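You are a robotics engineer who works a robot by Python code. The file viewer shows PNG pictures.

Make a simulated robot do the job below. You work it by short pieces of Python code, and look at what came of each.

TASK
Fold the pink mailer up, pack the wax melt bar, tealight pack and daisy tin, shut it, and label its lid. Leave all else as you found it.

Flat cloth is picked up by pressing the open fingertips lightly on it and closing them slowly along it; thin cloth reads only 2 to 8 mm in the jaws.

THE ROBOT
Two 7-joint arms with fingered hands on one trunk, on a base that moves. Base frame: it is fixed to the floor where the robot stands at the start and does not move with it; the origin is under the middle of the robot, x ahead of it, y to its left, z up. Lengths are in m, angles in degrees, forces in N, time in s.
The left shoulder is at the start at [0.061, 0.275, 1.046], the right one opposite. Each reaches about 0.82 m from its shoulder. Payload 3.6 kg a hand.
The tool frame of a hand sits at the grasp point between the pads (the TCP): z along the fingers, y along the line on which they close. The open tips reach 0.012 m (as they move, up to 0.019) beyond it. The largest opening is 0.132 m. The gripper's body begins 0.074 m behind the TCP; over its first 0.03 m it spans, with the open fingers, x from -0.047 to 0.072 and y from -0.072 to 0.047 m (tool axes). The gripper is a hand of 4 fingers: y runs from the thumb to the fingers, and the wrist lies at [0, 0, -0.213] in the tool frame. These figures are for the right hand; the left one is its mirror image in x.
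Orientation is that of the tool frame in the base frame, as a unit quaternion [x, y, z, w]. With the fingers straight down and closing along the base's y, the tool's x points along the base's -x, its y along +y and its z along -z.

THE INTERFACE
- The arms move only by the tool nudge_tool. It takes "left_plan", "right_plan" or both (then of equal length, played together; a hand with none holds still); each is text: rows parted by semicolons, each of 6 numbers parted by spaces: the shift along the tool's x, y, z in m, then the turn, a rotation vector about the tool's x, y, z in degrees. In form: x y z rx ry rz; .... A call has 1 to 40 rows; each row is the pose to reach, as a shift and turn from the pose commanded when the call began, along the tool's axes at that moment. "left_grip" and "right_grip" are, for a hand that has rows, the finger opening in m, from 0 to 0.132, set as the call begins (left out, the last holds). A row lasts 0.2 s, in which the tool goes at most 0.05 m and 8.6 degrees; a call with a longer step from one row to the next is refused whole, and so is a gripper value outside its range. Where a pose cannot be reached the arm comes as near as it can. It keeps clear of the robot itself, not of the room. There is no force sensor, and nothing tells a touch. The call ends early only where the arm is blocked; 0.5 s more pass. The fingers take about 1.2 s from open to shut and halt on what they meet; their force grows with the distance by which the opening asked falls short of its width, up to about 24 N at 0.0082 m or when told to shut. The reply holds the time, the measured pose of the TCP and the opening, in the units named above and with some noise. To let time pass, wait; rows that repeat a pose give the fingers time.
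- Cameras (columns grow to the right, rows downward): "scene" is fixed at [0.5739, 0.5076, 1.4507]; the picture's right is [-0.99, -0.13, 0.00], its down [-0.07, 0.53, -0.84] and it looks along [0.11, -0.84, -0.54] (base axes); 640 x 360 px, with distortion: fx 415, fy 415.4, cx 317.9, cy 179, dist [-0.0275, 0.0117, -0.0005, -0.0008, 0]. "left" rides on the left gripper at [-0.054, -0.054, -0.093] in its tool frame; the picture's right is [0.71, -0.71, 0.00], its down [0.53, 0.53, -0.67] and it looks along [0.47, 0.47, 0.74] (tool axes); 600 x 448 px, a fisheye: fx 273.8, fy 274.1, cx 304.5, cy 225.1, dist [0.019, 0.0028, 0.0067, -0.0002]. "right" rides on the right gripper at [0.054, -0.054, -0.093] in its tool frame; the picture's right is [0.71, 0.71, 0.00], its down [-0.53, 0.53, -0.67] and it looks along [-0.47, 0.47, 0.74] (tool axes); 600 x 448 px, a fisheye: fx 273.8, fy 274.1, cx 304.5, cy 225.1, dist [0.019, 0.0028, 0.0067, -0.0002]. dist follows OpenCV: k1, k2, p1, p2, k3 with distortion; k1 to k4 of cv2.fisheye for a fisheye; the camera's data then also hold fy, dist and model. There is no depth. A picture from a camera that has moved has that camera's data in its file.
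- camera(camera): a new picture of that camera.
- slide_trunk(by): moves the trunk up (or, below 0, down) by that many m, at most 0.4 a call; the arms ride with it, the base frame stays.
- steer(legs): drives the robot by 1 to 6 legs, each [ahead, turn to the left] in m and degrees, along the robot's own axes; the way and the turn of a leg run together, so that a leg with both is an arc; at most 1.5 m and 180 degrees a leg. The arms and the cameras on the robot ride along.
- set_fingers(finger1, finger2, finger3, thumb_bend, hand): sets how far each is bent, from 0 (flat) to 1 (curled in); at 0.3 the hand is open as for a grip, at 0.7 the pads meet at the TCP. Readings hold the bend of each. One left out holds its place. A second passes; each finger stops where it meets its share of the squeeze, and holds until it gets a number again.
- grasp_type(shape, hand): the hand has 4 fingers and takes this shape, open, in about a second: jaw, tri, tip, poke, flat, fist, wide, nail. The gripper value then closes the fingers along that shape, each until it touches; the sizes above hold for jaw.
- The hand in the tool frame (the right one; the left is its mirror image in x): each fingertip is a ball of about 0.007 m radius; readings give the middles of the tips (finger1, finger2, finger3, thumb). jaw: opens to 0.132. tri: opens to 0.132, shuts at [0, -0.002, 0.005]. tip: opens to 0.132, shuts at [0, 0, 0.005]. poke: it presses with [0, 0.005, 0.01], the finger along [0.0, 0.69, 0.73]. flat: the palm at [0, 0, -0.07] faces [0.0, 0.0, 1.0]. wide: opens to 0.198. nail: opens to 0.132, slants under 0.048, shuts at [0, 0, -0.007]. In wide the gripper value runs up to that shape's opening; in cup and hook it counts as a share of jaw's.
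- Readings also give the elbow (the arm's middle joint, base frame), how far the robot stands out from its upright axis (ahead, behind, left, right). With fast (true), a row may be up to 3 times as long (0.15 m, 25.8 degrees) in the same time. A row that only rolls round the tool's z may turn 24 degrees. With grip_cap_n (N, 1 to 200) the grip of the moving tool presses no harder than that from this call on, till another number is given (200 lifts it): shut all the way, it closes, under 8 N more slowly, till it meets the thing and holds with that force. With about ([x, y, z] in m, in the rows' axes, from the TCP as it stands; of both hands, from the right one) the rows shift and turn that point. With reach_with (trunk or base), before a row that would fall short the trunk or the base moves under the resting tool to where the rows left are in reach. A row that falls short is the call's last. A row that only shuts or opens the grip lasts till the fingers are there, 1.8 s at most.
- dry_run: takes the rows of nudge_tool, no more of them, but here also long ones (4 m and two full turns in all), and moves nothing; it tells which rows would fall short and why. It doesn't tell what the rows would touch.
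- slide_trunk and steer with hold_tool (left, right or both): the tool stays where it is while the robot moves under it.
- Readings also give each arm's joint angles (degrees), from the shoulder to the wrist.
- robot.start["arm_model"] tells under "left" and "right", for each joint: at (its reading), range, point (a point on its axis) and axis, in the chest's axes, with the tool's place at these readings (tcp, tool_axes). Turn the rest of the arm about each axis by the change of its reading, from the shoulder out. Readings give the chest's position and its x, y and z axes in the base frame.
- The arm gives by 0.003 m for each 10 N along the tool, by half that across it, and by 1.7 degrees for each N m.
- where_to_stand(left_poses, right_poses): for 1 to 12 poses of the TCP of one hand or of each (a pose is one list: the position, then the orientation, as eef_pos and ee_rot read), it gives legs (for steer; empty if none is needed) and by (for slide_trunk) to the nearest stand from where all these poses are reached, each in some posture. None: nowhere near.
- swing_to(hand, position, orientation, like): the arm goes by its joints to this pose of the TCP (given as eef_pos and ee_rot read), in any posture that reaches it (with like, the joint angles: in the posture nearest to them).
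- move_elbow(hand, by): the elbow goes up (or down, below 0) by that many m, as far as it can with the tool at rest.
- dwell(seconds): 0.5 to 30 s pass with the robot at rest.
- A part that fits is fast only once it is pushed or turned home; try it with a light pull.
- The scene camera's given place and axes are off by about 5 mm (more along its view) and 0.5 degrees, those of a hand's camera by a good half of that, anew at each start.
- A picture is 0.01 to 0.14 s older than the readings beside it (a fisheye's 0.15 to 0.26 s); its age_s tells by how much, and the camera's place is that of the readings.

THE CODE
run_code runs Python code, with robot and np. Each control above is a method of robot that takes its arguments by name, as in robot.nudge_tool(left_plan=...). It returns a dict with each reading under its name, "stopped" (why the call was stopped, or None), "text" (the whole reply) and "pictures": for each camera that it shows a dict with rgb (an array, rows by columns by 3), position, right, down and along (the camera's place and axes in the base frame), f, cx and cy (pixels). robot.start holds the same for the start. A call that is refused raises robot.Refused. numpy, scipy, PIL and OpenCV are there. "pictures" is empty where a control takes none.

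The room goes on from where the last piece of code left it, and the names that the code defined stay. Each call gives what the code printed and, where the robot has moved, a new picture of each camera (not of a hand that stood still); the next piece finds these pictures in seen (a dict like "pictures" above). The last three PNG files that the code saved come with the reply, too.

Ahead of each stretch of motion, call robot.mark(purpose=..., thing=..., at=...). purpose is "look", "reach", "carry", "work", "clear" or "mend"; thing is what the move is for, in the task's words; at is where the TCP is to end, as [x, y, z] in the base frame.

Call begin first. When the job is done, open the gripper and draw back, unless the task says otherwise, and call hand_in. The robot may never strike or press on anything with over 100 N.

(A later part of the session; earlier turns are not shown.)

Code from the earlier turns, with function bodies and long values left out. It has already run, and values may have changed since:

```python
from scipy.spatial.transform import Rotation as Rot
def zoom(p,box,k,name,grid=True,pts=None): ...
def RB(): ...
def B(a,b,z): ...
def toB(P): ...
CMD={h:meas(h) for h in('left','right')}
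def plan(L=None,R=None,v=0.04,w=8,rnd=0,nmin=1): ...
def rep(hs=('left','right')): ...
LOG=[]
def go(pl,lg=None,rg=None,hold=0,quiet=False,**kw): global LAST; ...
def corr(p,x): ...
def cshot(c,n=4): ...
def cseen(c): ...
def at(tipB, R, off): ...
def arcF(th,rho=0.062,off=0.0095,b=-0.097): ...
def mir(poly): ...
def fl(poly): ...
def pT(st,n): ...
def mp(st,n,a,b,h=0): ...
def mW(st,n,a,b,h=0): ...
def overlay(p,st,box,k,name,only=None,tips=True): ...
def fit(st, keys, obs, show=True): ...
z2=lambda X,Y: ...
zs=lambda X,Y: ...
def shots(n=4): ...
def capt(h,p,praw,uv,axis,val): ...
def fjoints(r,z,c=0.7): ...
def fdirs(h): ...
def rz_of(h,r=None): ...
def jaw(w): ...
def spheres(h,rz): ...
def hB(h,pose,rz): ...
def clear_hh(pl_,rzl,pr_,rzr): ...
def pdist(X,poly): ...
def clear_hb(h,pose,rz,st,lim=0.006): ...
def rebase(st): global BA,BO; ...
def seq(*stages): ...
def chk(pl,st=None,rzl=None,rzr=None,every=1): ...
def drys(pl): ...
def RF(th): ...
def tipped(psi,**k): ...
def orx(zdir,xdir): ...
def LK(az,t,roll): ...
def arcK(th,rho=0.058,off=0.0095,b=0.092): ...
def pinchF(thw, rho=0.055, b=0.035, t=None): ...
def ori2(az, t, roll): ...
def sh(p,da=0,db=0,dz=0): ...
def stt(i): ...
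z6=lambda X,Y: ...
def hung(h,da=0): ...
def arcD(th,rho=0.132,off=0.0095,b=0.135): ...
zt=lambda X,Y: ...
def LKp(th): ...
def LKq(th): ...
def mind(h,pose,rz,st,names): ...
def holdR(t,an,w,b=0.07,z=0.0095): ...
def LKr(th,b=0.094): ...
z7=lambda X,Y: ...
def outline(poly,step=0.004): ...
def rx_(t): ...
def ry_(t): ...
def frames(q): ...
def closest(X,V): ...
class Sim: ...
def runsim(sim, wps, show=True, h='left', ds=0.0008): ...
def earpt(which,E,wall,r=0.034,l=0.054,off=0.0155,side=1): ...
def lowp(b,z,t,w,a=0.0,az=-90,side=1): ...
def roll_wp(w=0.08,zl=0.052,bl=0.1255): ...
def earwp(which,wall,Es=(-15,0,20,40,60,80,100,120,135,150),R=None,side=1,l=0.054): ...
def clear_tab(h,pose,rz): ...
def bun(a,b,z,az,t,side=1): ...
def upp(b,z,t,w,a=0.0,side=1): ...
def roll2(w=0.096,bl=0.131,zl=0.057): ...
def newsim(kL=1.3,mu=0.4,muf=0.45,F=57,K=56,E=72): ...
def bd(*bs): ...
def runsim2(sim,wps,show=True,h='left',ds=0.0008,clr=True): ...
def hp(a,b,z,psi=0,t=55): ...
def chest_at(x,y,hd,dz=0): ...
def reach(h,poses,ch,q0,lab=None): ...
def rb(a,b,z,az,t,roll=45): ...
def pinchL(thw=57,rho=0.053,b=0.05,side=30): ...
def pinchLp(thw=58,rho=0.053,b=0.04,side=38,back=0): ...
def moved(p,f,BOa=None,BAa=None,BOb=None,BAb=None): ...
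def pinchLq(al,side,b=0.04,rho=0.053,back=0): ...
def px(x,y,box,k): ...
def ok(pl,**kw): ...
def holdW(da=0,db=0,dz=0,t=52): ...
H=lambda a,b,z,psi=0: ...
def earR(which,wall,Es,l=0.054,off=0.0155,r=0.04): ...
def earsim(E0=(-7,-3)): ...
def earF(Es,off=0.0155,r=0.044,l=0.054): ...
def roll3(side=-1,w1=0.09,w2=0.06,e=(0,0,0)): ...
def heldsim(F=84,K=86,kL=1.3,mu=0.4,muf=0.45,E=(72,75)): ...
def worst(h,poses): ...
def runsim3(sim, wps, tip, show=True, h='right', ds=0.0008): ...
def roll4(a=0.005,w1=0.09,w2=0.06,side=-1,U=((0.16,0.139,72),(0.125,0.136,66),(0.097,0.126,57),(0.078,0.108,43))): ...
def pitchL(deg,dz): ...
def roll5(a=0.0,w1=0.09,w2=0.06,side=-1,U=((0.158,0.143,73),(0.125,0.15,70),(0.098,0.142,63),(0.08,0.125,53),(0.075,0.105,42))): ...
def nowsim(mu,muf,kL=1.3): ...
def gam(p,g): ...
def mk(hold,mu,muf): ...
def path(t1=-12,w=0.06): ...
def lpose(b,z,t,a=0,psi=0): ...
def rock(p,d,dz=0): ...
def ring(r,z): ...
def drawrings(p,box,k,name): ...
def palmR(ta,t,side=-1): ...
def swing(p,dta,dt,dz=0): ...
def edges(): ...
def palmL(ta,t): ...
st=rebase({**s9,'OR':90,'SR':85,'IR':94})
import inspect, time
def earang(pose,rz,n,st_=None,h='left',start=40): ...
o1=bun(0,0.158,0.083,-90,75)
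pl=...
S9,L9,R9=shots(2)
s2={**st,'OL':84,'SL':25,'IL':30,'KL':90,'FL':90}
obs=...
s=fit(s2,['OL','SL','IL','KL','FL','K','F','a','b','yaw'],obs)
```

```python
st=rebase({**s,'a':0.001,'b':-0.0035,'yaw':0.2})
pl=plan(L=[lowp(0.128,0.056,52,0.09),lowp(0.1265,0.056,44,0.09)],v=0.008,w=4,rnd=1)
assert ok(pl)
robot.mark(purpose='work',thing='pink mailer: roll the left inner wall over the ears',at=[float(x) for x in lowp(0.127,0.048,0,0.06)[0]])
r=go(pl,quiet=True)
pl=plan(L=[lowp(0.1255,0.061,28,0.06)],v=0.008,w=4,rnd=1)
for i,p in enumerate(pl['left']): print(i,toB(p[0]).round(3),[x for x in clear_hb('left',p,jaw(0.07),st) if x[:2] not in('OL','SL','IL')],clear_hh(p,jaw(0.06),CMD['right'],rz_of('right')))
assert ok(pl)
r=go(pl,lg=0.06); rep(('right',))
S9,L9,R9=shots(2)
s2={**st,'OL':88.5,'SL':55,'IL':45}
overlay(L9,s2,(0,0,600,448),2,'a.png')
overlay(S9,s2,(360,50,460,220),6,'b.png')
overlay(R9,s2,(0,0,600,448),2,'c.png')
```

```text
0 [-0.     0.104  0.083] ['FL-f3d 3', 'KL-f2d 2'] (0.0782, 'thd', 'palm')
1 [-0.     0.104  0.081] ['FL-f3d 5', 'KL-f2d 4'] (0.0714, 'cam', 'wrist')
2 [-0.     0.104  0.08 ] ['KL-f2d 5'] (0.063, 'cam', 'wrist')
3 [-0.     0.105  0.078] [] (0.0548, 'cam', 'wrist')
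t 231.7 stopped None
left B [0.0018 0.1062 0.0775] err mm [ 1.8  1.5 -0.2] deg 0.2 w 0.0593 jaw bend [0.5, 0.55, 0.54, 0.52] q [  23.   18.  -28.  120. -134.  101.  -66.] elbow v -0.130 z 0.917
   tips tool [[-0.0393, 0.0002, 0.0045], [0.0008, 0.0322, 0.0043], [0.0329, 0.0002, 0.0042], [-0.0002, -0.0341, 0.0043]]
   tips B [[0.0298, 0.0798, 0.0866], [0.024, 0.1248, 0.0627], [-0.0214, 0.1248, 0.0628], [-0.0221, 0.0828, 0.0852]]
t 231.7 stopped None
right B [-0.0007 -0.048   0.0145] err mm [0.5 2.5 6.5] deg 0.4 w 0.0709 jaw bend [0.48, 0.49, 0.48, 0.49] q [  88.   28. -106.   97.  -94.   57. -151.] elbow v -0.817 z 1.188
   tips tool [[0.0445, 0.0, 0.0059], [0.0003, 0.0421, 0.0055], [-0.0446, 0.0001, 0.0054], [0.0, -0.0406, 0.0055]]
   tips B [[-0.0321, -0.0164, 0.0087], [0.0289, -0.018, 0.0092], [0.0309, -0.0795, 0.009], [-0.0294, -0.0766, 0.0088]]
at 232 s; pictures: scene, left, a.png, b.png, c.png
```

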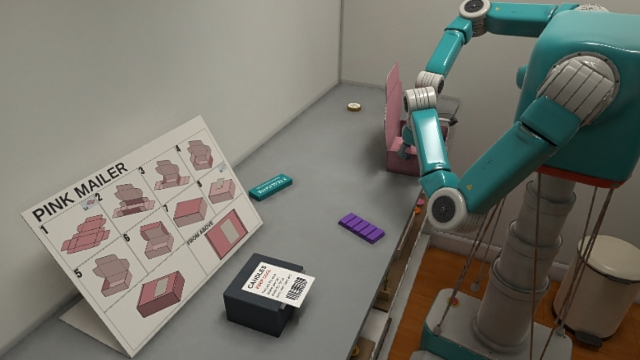

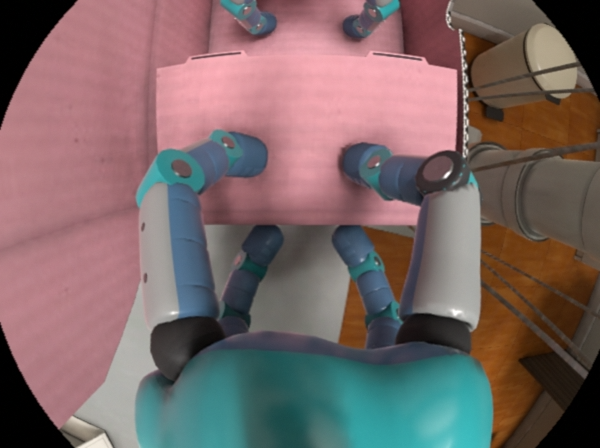

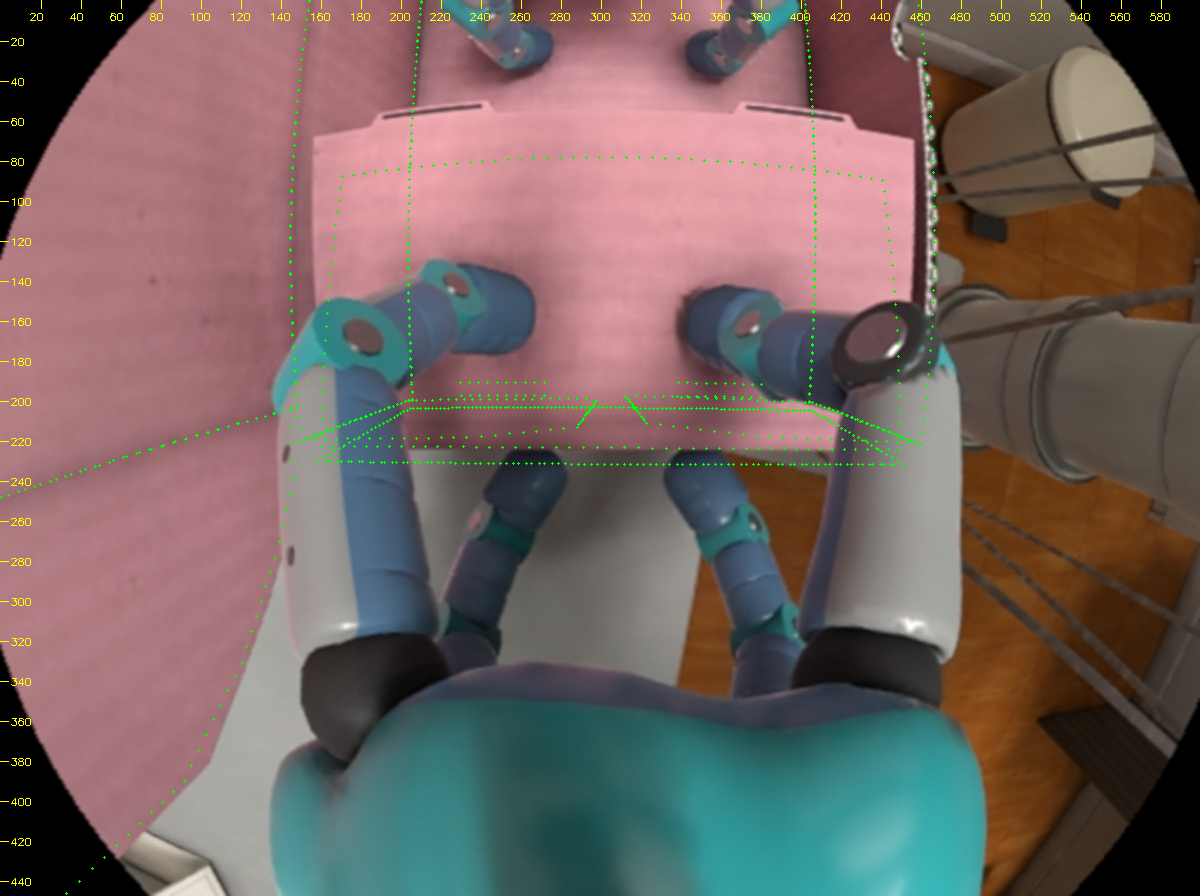

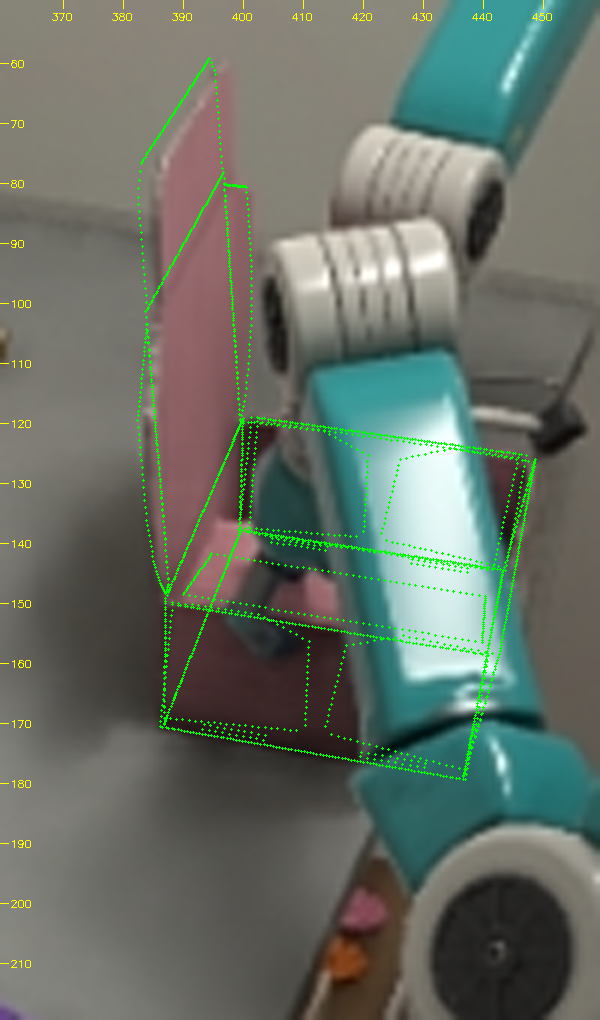

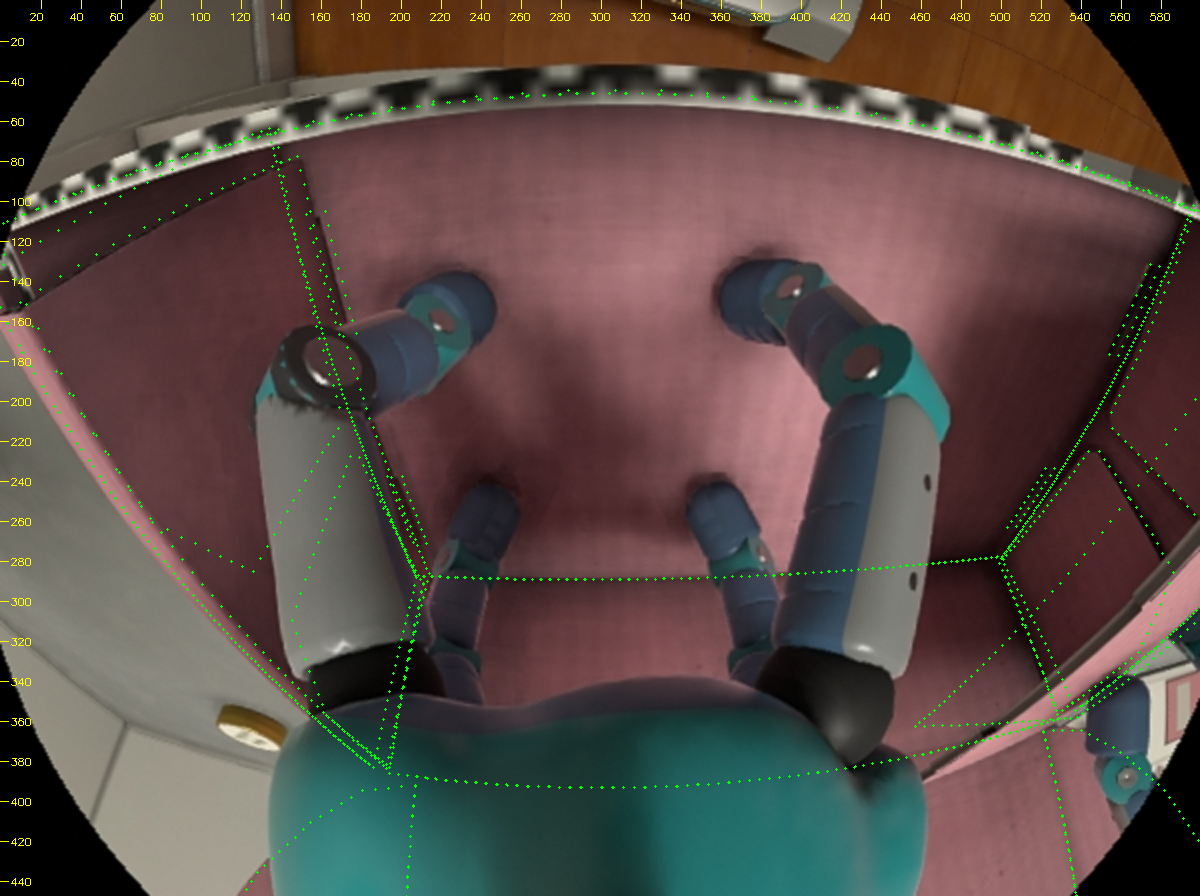

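```python
pl=plan(L=[lowp(0.1255,0.058,12,0.06),lowp(0.126,0.054,0,0.06)],v=0.008,w=4,rnd=1)
for i,p in enumerate(pl['left']): print(i,toB(p[0]).round(3),[x for x in clear_hb('left',p,jaw(0.06),st) if x[:2] not in('OL','SL','IL')],clear_hh(p,jaw(0.06),CMD['right'],rz_of('right')))
assert ok(pl)
r=go(pl); rep(('right',))
S9,L9,R9=shots(2)
s2={**st,'OL':88.5,'SL':75,'IL':60}
overlay(L9,s2,(0,0,600,448),2,'a.png')
overlay(S9,s2,(360,50,460,220),6,'b.png')
overlay(R9,s2,(0,0,600,448),2,'c.png')
```

```text
0 [0.    0.104 0.075] ['FL-f3d 5', 'KL-f2d 4'] (0.0459, 'cam', 'wrist')
1 [-0.     0.103  0.073] ['FL-f3d 5', 'KL-f2d 4'] (0.0375, 'cam', 'wrist')
2 [-0.     0.102  0.071] ['FL-f3d 5', 'KL-f2d 4'] (0.0299, 'cam', 'wrist')
3 [-0.     0.101  0.068] ['FL-f3d 5', 'KL-f2d 4'] (0.0237, 'cam', 'wrist')
4 [-0.     0.101  0.065] ['FL-f3d 5', 'KL-f2d 4'] (0.0193, 'cam', 'wrist')
5 [-0.     0.1    0.062] ['FL-f3d 5', 'KL-f2d 4'] (0.0168, 'cam', 'wrist')
6 [0.    0.1   0.059] ['FL-f3d 5', 'KL-f2d 4'] (0.0133, 'cam', 'neck')
t 233.9 stopped None
left B [0.0034 0.1014 0.0606] err mm [3.4 1.6 1.6] deg 0.3 w 0.0605 jaw bend [0.5, 0.52, 0.52, 0.52] q [  45.   19.  -49.  106. -130.  112.  -49.] elbow v -0.172 z 0.982
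   tips tool [[-0.0382, 0.0002, 0.0058], [0.0003, 0.0365, 0.0069], [0.0365, 0.0, 0.0052], [-0.0007, -0.037, 0.0048]]
   tips B [[0.0304, 0.0745, 0.055], [0.0291, 0.1274, 0.0537], [-0.0223, 0.1273, 0.0552], [-0.0224, 0.0749, 0.0558]]
t 233.9 stopped None
right B [-0.0012 -0.0473  0.014 ] err mm [-0.1  3.2  6. ] deg 0.5 w 0.07 jaw bend [0.48, 0.49, 0.49, 0.49] q [  88.   28. -106.   97.  -94.   57. -151.] elbow v -0.817 z 1.188
   tips tool [[0.0427, -0.0001, 0.0051], [0.0003, 0.0421, 0.0055], [-0.0413, 0.0004, 0.0049], [0.0, -0.0406, 0.0055]]
   tips B [[-0.0314, -0.0171, 0.0091], [0.0284, -0.0173, 0.0088], [0.0282, -0.0762, 0.0089], [-0.03, -0.0759, 0.0082]]
at 234 s; pictures: scene, left, a.png, b.png, c.png
```

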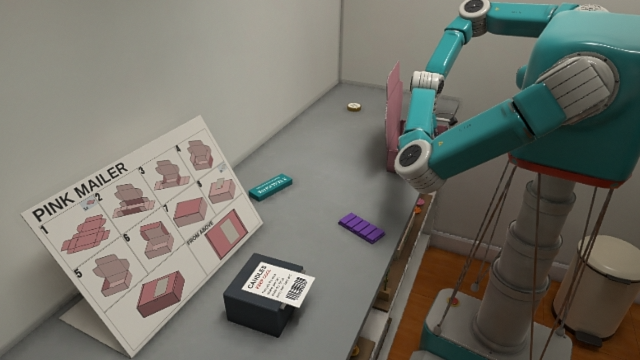

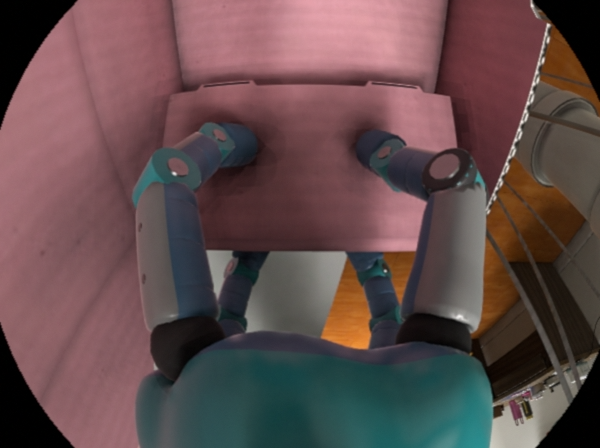

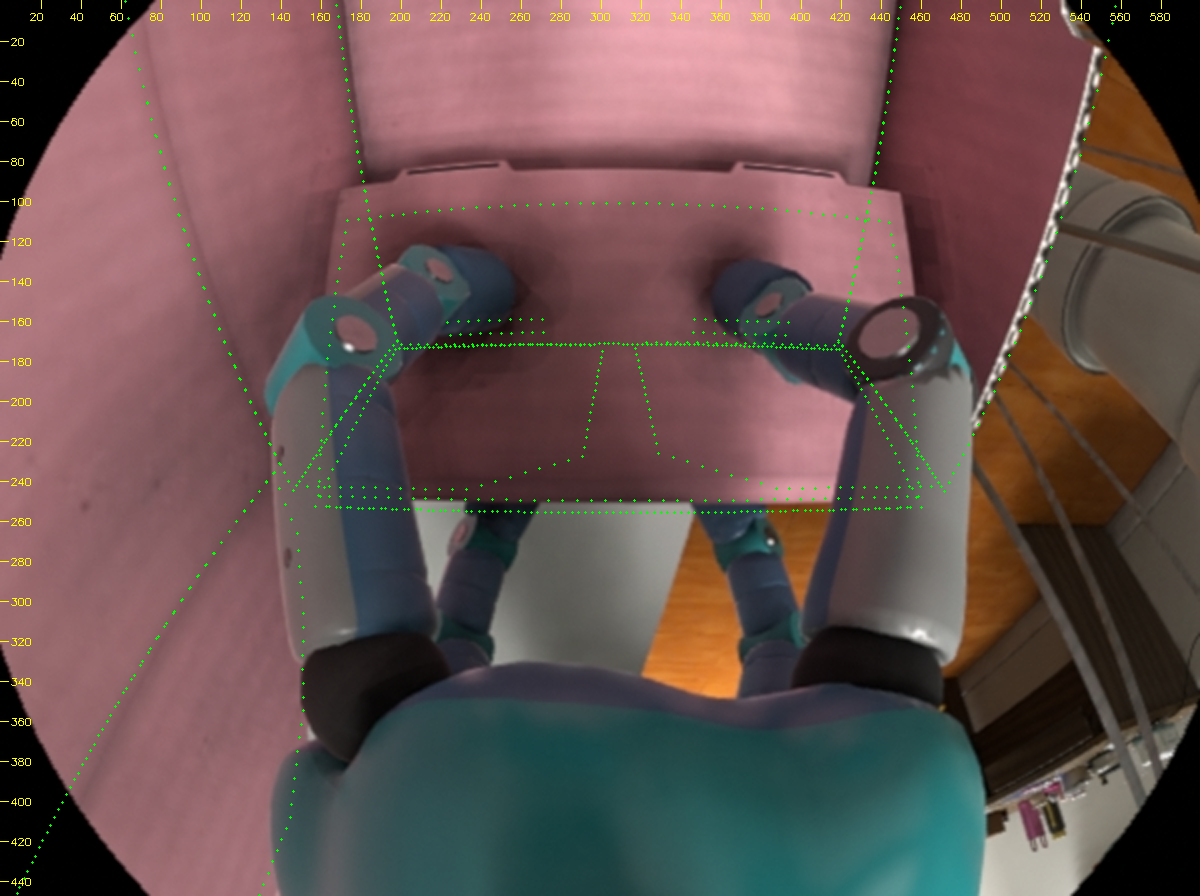

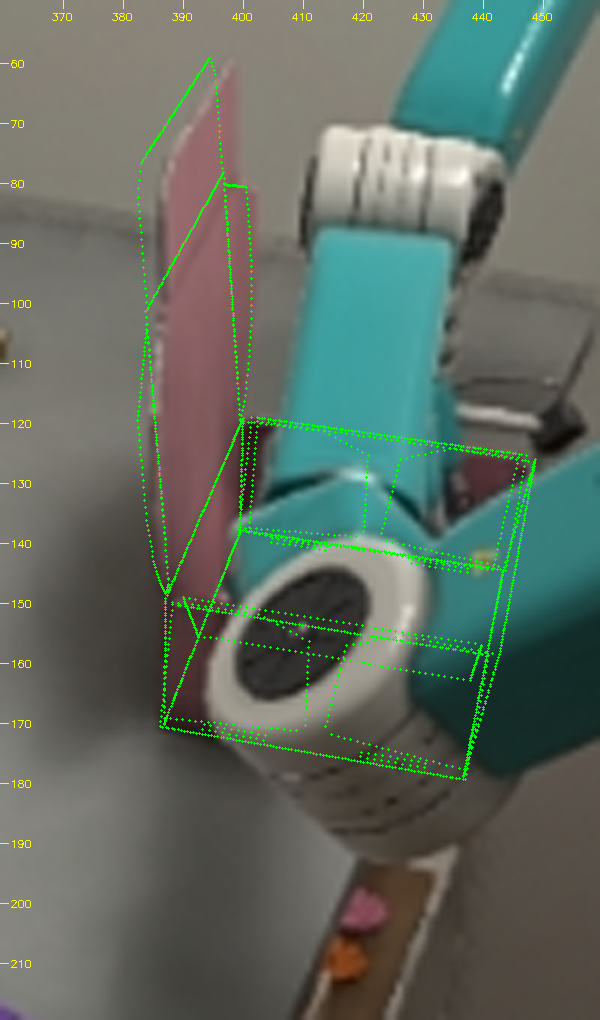

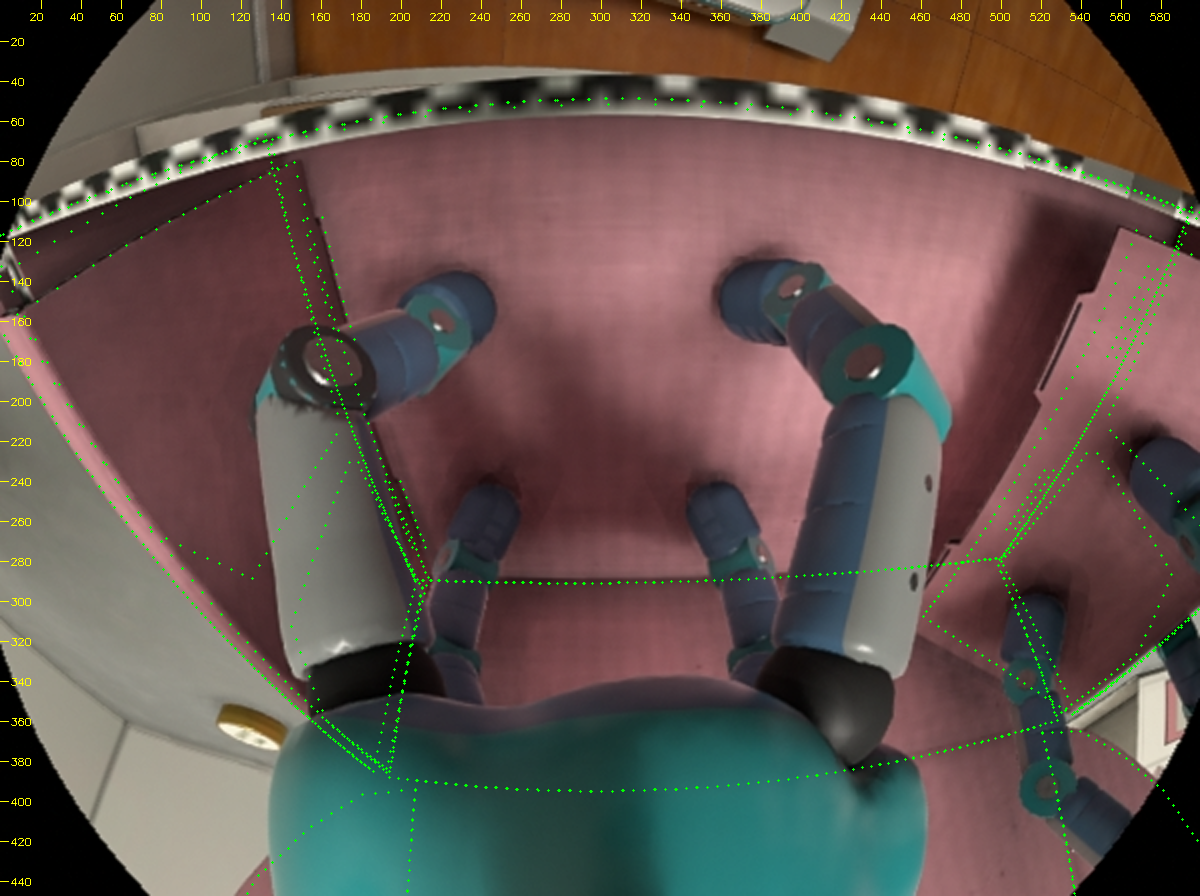

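```python
print(len(LOG), [k for k in LOG[-1].keys()])
for r_ in LOG[-48:-14]:
    try:
        P,Rm=np.array(r_['right_eef_pos']),Rot.from_quat(r_['right_ee_rot']).as_matrix()
        z=RB().T@Rm[:,2]
        tips=toB(P+np.array(r_['right_fingertips'])@Rm.T)
        print(round(r_.get('time',r_.get('t',0)),1),toB(P).round(4),'z',z.round(2),'tips',(tips*1000).round(0).astype(int).tolist())
    except Exception as ex: print(ex); break
```

```text
108 ['stopped', 'text', 'clock', 'left_eef_pos', 'left_ee_rot', 'left_gripper_width', 'left_shape', 'left_bend', 'left_fingertips', 'left_joint angles', 'left_elbow', 'right_eef_pos', 'right_ee_rot', 'right_gripper_width', 'right_shape', 'right_bend', 'right_fingertips', 'right_joint angles', 'right_elbow', "left joints allow a turn about the tool's z of", 'trunk travel left (down, up)', 'robot x, y, heading', 'stands out', 'chest position', 'chest axes', 'pictures']
0 [-0.0118 -0.0658  0.072 ] z [-0. -0. -1.] tips [[19, -47, 65], [7, -97, 67], [-44, -85, 68], [-31, -35, 66]]
0 [-0.0124 -0.067   0.0712] z [-0. -0. -1.] tips [[18, -48, 66], [6, -99, 66], [-45, -86, 67], [-31, -36, 65]]
0 [-0.0158 -0.0743  0.0604] z [-0.02 -0.07 -1.  ] tips [[16, -55, 54], [3, -106, 58], [-47, -93, 57], [-35, -44, 53]]
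0 [-0.018  -0.0821  0.0538] z [-0.01 -0.04 -1.  ] tips [[13, -63, 47], [1, -114, 49], [-49, -102, 49], [-38, -52, 47]]
0 [-0.018  -0.0854  0.0405] z [-0.01 -0.04 -1.  ] tips [[-8, -80, 42], [-10, -98, 41], [-31, -93, 42], [-24, -77, 41]]
0 [-0.0178 -0.0854  0.0406] z [-0.   -0.04 -1.  ] tips [[-8, -80, 42], [-10, -98, 41], [-31, -93, 41], [-24, -77, 41]]
0 [-0.0176 -0.0849  0.0405] z [-0.   -0.04 -1.  ] tips [[-8, -79, 42], [-9, -98, 41], [-31, -93, 41], [-23, -76, 41]]
0 [-0.0176 -0.0849  0.0405] z [-0.01 -0.04 -1.  ] tips [[-8, -79, 42], [-9, -98, 41], [-31, -93, 41], [-23, -76, 41]]
0 [-0.0184 -0.0849  0.0408] z [-0.   -0.04 -1.  ] tips [[-9, -79, 42], [-10, -98, 42], [-30, -92, 41], [-24, -76, 41]]
0 [-0.0179 -0.0831  0.039 ] z [-0.1  -0.42 -0.9 ] tips [[-8, -77, 37], [-9, -97, 42], [-32, -91, 42], [-24, -75, 38]]
0 [-0.0191 -0.0857  0.045 ] z [ 0.02  0.08 -1.  ] tips [[-9, -80, 47], [-10, -101, 43], [-35, -95, 42], [-25, -76, 45]]
0 [-0.0183 -0.0855  0.0385] z [-0.11 -0.43 -0.89] tips [[-10, -81, 39], [-9, -102, 41], [-33, -94, 41], [-21, -80, 40]]
0 [ 0.0106 -0.0916  0.0248] z [ 0.43 -0.11 -0.9 ] tips [[19, -85, 30], [21, -109, 28], [-6, -104, 15], [5, -83, 25]]
0 [ 0.0091 -0.093   0.0205] z [ 0.41 -0.12 -0.9 ] tips [[16, -87, 27], [20, -111, 23], [-6, -105, 11], [5, -85, 20]]
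0 [ 0.0126 -0.0906  0.0245] z [ 0.51 -0.15 -0.85] tips [[19, -84, 32], [23, -109, 30], [-4, -105, 12], [8, -83, 23]]
0 [ 0.0119 -0.0935  0.0243] z [ 0.51 -0.16 -0.85] tips [[18, -88, 30], [19, -106, 29], [-2, -104, 15], [8, -88, 24]]
0 [ 0.012  -0.0931  0.022 ] z [ 0.51 -0.16 -0.85] tips [[18, -88, 28], [20, -107, 27], [-1, -103, 13], [8, -87, 22]]
0 [ 0.0126 -0.0929  0.0235] z [ 0.49 -0.15 -0.86] tips [[19, -88, 29], [20, -107, 28], [-1, -103, 14], [9, -87, 23]]
0 [-0.0198 -0.0867  0.0611] z [-0. -0. -1.] tips [[17, -64, 55], [1, -121, 56], [-60, -111, 57], [-39, -54, 56]]
0 [-0.0203 -0.0871  0.0607] z [ 0.   -0.01 -1.  ] tips [[10, -68, 55], [-1, -119, 56], [-51, -107, 56], [-39, -56, 55]]
0 [-0.0005 -0.0818  0.0631] z [ 0.  0. -1.] tips [[27, -60, 58], [22, -111, 58], [-30, -104, 58], [-22, -53, 58]]
0 [-0.0001 -0.0795  0.0647] z [ 0. -0. -1.] tips [[29, -56, 59], [23, -109, 60], [-29, -102, 60], [-22, -51, 59]]
0 [-0.0016 -0.08    0.0651] z [ 0.   -0.01 -1.  ] tips [[27, -57, 59], [22, -110, 60], [-31, -104, 59], [-24, -51, 59]]
0 [ 0.0124 -0.084   0.047 ] z [ 0.29 -0.03 -0.96] tips [[40, -62, 48], [36, -112, 47], [-13, -108, 33], [-6, -59, 35]]
0 [ 0.0297 -0.0912  0.0268] z [ 0.55 -0.05 -0.84] tips [[53, -70, 34], [48, -115, 35], [13, -112, 11], [15, -68, 10]]
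0 [ 0.0326 -0.095   0.0308] z [ 0.61 -0.17 -0.78] tips [[55, -72, 36], [51, -116, 44], [17, -118, 17], [19, -75, 10]]
0 [ 0.0322 -0.0972  0.0324] z [ 0.61 -0.17 -0.77] tips [[55, -74, 38], [50, -119, 46], [16, -122, 18], [20, -78, 10]]
0 [ 0.032  -0.0972  0.0321] z [ 0.61 -0.18 -0.77] tips [[47, -86, 31], [50, -119, 46], [17, -121, 18], [29, -88, 16]]
0 [ 0.0354 -0.1025  0.0382] z [ 0.61 -0.07 -0.79] tips [[41, -99, 36], [48, -117, 44], [24, -117, 27], [35, -98, 32]]
0 [ 0.0352 -0.1017  0.0329] z [ 0.61 -0.07 -0.79] tips [[43, -98, 30], [48, -116, 39], [24, -115, 23], [35, -97, 27]]
0 [ 0.0365 -0.1014  0.0346] z [ 0.61 -0.07 -0.79] tips [[44, -98, 32], [49, -115, 42], [25, -116, 24], [36, -97, 29]]
0 [ 0.0328 -0.1029  0.0417] z [ 0.53 -0.04 -0.85] tips [[53, -85, 48], [57, -130, 52], [11, -130, 23], [20, -84, 27]]
0 [-0.0011 -0.0485  0.0154] z [ 0.  0. -1.] tips [[-30, -20, 10], [28, -19, 11], [29, -80, 11], [-31, -78, 10]]
0 [-0.001  -0.0484  0.0153] z [ 0.    0.01 -1.  ] tips [[-30, -20, 10], [28, -19, 11], [27, -77, 10], [-30, -78, 10]]
at 234 s; pictures: none, as the robot has not moved
```

```python
def PL(a,b,z,ta,t=0): return (B(a,b,z),palmL(ta,t))
wp=[PL(0.010,0.1015,0.047,16),PL(0.030,0.1035,0.036,34,-2),PL(0.033,0.1040,0.036,38,-3)]
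pl=plan(L=wp,v=0.008,w=4.5,rnd=1)
for i,p in enumerate(pl['left']):
    tips=toB(p[0]+(np.array(fdirs('left'))*0.032+[0,0,0.005])@p[1].T)
    print(i,toB(p[0]).round(3),[x for x in clear_hb('left',p,jaw(0.05),st,0.004) if x[:2] not in('IL',)],clear_hh(p,jaw(0.05),CMD['right'],rz_of('right')),(tips*1000).round().astype(int).tolist())
print(ok(pl))
```

```text
0 [0.003 0.1   0.056] ['FL-f3d 3', 'KL-f2d 1', 'OL-f2d -6', 'OL-f3d -6', 'SL-f2m 2', 'SL-f3m 2'] (0.0139, 'cam', 'neck') [[26, 78, 53], [26, 123, 53], [-20, 123, 49], [-20, 78, 49]]
1 [0.005 0.101 0.053] ['FL-f3d 3', 'KL-f2d 2', 'OL-f2d -6', 'OL-f3d -5', 'SL-f2m 2', 'SL-f3m 4'] (0.015, 'cam', 'neck') [[28, 78, 51], [28, 123, 51], [-16, 123, 44], [-16, 78, 44]]
2 [0.008 0.101 0.049] ['FL-f3d 4', 'KL-f2d 2', 'OL-f2d -5', 'OL-f3d -5', 'SL-f2m 3'] (0.0136, 'cam', 'palm') [[31, 79, 50], [31, 124, 50], [-13, 124, 40], [-13, 79, 40]]
3 [0.011 0.102 0.047] ['KL-f2d 3', 'OL-f2d -5', 'OL-f3d -4', 'SL-f2m 3'] (0.0119, 'cam', 'palm') [[35, 79, 48], [35, 124, 48], [-9, 124, 35], [-9, 79, 35]]
4 [0.016 0.102 0.044] ['KL-f2d 3', 'OL-f2d -4', 'OL-f3d -3', 'SL-f2m 4'] (0.0096, 'cam', 'palm') [[39, 80, 47], [39, 125, 48], [-4, 125, 31], [-3, 79, 31]]
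5 [0.02  0.103 0.041] ['KL-f2d 3', 'OL-f2d -3', 'OL-f3d -2', 'SL-f3p 3'] (0.0078, 'cam', 'palm') [[43, 80, 46], [43, 125, 47], [2, 125, 27], [2, 80, 27]]
6 [0.025 0.103 0.039] ['KL-f2d 4', 'OL-f2d -3', 'OL-f3d -2', 'SL-f3p 1'] (0.0067, 'cam', 'palm') [[48, 81, 45], [47, 126, 46], [8, 126, 24], [8, 81, 23]]
7 [0.029 0.103 0.037] ['OL-f2d -2', 'OL-f3d -1', 'SL-f3p -0', 'SL-palm 3'] (0.0066, 'cam', 'palm') [[51, 81, 45], [51, 126, 46], [13, 126, 21], [14, 81, 19]]
8 [0.033 0.104 0.036] ['FL-palm 1', 'OL-f2d -2', 'OL-f3p -2', 'SL-f3p -2', 'SL-palm -2'] (0.0064, 'cam', 'palm') [[55, 82, 45], [53, 127, 47], [18, 127, 19], [19, 82, 17]]
True
at 234 s; pictures: scene
```

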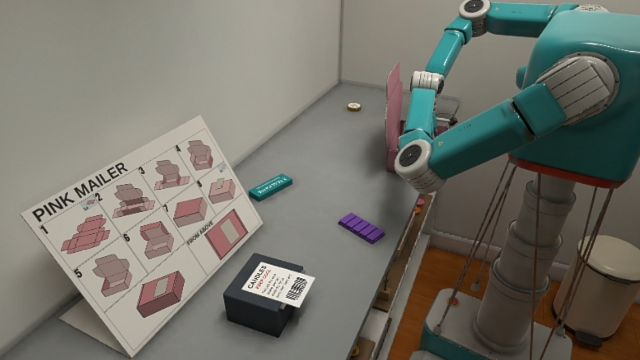

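```python
st.update(OL=89.5,SL=70,IL=60)
wp=[PL(0.002,0.1035,0.055,4),PL(0.010,0.104,0.047,16),PL(0.028,0.1045,0.040,34),PL(0.032,0.105,0.039,38)]
pl=plan(L=wp,v=0.008,w=4.5,rnd=0)
for i,p in enumerate(pl['left']):
    print(i,toB(p[0]).round(3),[x for x in clear_hb('left',p,jaw(0.045),st,0.003) if x[:2] not in('IL',)],clear_hh(p,jaw(0.045),CMD['right'],rz_of('right')))
assert ok(pl)
r=go(pl,lg=0.045); rep(('right',))
S9,L9,R9=shots(2)
s2={**st,'SL':80,'IL':75}
overlay(L9,s2,(0,0,600,448),2,'a.png')
overlay(S9,s2,(360,50,460,220),6,'b.png')
overlay(R9,s2,(0,0,600,448),2,'c.png')
```

```text
0 [0.002 0.104 0.055] ['KL-f2d 3', 'OL-f2d -2', 'OL-f3d -2'] (0.0172, 'cam', 'neck')
1 [0.005 0.104 0.052] ['KL-f2d 3', 'OL-f2d -2', 'OL-f3d -2'] (0.0177, 'cam', 'palm')
2 [0.008 0.104 0.049] ['OL-f2d -1', 'OL-f3d -1'] (0.0158, 'cam', 'palm')
3 [0.011 0.104 0.047] ['OL-f2d -1', 'OL-f3d -1'] (0.0144, 'cam', 'palm')
4 [0.015 0.104 0.045] ['OL-f2d -1', 'OL-f3d -1'] (0.0133, 'cam', 'palm')
5 [0.019 0.104 0.043] ['OL-f2d -1', 'OL-f3d -1'] (0.0126, 'cam', 'palm')
6 [0.024 0.104 0.042] ['OL-f2d -1', 'OL-f3d -1'] (0.0121, 'cam', 'palm')
7 [0.028 0.104 0.04 ] ['OL-f2d -1', 'OL-f3d -1'] (0.0121, 'cam', 'palm')
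8 [0.032 0.105 0.039] ['OL-f2d -0', 'OL-f3d -0', 'OL-palm 3', 'SL-palm -1'] (0.013, 'cam', 'palm')
t 236.2 stopped None
left B [0.0318 0.1053 0.0379] err mm [-0.2  0.3 -1.1] deg 0.4 w 0.0419 jaw bend [0.58, 0.6, 0.59, 0.56] q [  70.   25.  -95.  116. -150.   97.  -11.] elbow v -0.186 z 1.091
   tips tool [[-0.0263, 0.0005, 0.005], [0.0003, 0.0242, 0.0043], [0.0265, -0.0008, 0.0055], [-0.0002, -0.0287, 0.0055]]
   tips B [[0.0498, 0.0871, 0.0458], [0.0477, 0.1227, 0.0448], [0.0199, 0.1233, 0.0215], [0.0193, 0.0847, 0.0213]]
t 236.2 stopped None
right B [-0.0019 -0.046   0.0153] err mm [-0.7  4.5  7.3] deg 0.5 w 0.0691 jaw bend [0.51, 0.49, 0.5, 0.48] q [  88.   28. -106.   97.  -94.   57. -151.] elbow v -0.816 z 1.187
   tips tool [[0.0392, -0.0002, 0.0045], [0.0003, 0.0421, 0.0055], [-0.0398, 0.0002, 0.0051], [-0.0005, -0.041, 0.0046]]
   tips B [[-0.0297, -0.0183, 0.0109], [0.0278, -0.0161, 0.0101], [0.0263, -0.0741, 0.0101], [-0.0306, -0.0752, 0.0104]]
at 236 s; pictures: scene, left, a.png, b.png, c.png
```

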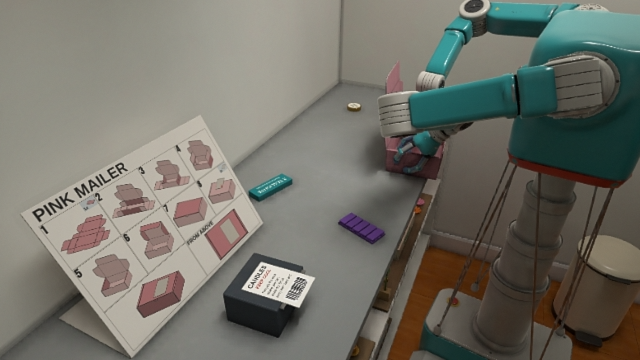

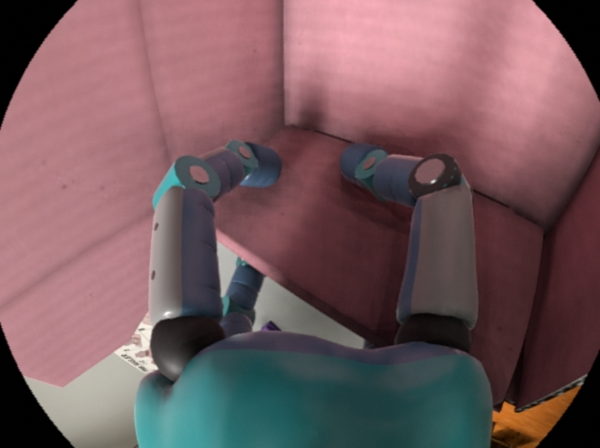

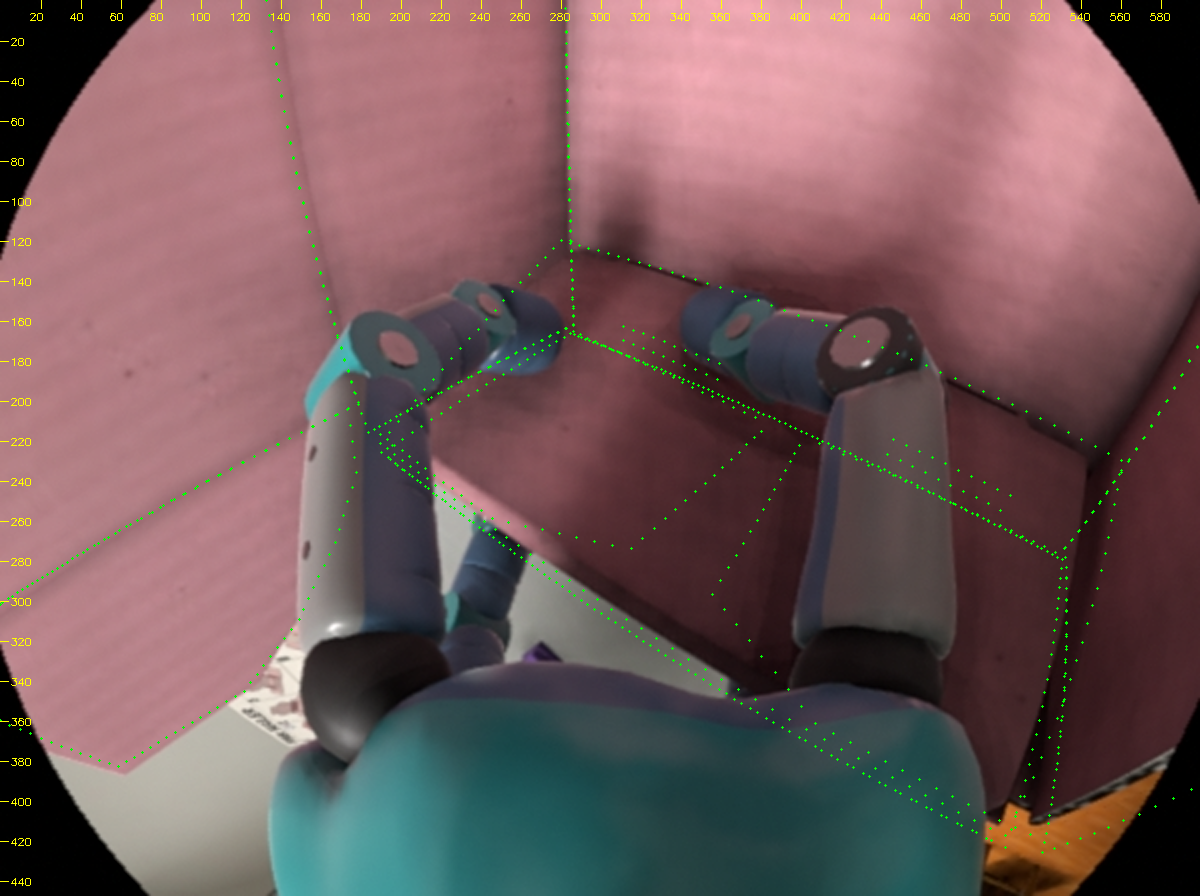

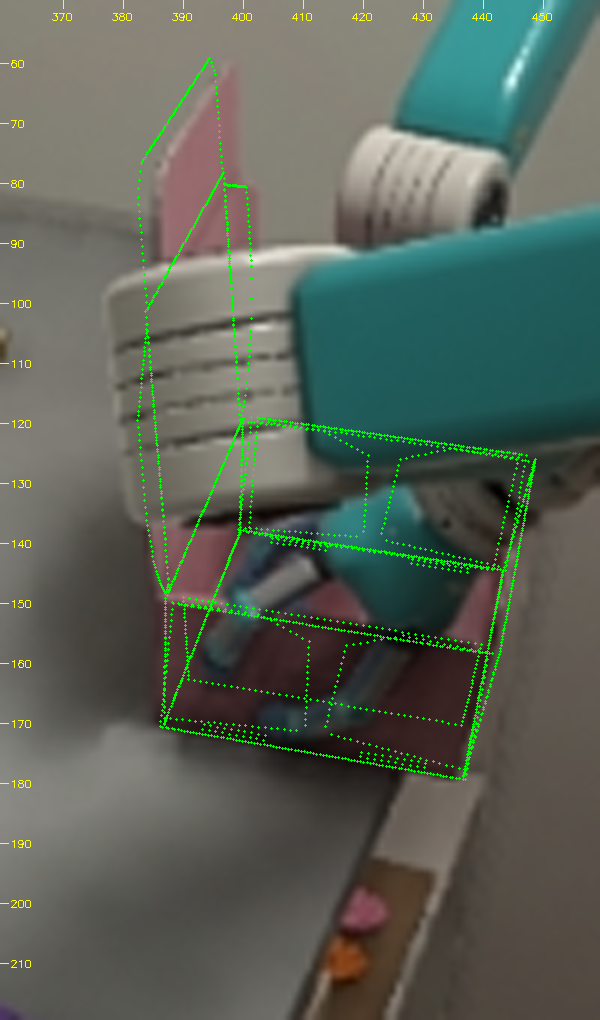

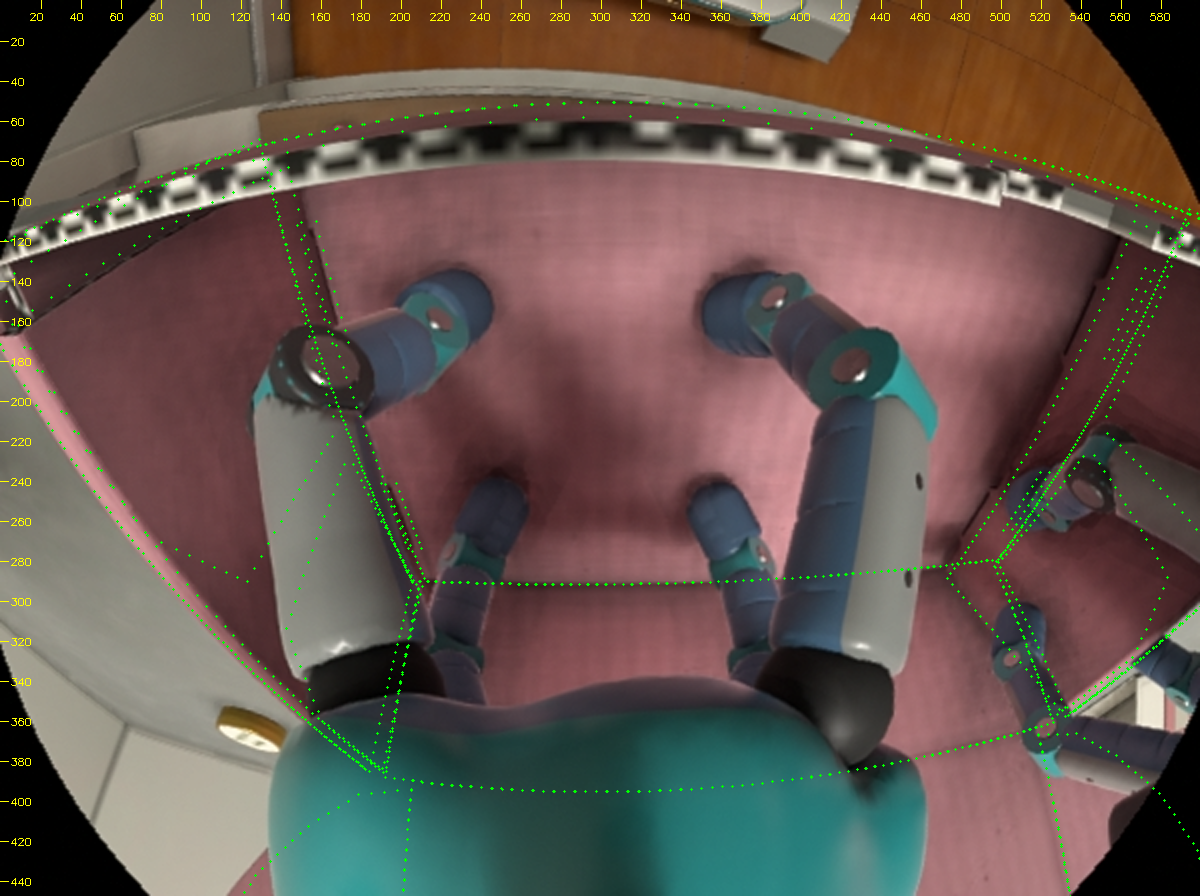

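```python
robot.mark(purpose='work',thing='pink mailer: press the left inner wall out against the ears and down',at=[float(x) for x in B(0.033,0.1125,0.033)])
pl=plan(L=[PL(0.033,0.1125,0.039,38)],v=0.004)
assert ok(pl)
r=go(pl,lg=0.0,grip_cap_n=12,hold=2); rep(('right',))
S9,L9,R9=shots(2)
s2={**st,'SL':85,'IL':93,'F':88}
overlay(L9,s2,(0,0,600,448),2,'a.png')
zoom(L9,(260,110,560,420),4,'b.png')
overlay(R9,s2,(400,60,600,400),3,'c.png')
```

```text
t 237.6 stopped None
left B [0.0336 0.1099 0.0389] err mm [ 0.6 -2.6 -0.1] deg 0.6 w 0.0342 jaw bend [0.58, 0.65, 0.65, 0.55] q [  73.   26.  -97.  116. -148.   95.   -8.] elbow v -0.186 z 1.109
   tips tool [[-0.0259, -0.0002, 0.0057], [0.0007, 0.0136, 0.0059], [0.0136, 0.0002, 0.0056], [-0.0005, -0.0325, 0.0065]]
   tips B [[0.0515, 0.0916, 0.0457], [0.0444, 0.1201, 0.0397], [0.0296, 0.1196, 0.0286], [0.0198, 0.0864, 0.0201]]
t 237.6 stopped None
right B [-0.001  -0.0459  0.0155] err mm [0.2 4.6 7.5] deg 0.4 w 0.0692 jaw bend [0.5, 0.49, 0.48, 0.49] q [  88.   28. -106.   97.  -94.   57. -151.] elbow v -0.816 z 1.187
   tips tool [[0.0399, -0.0007, 0.0045], [-0.0006, 0.0417, 0.0062], [-0.0429, 0.0003, 0.0046], [0.0001, -0.0413, 0.0042]]
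   tips B [[-0.0297, -0.0182, 0.0109], [0.0289, -0.0168, 0.0095], [0.0296, -0.076, 0.011], [-0.0302, -0.0751, 0.0111]]
at 238 s; pictures: scene, left, a.png, b.png, c.png
```

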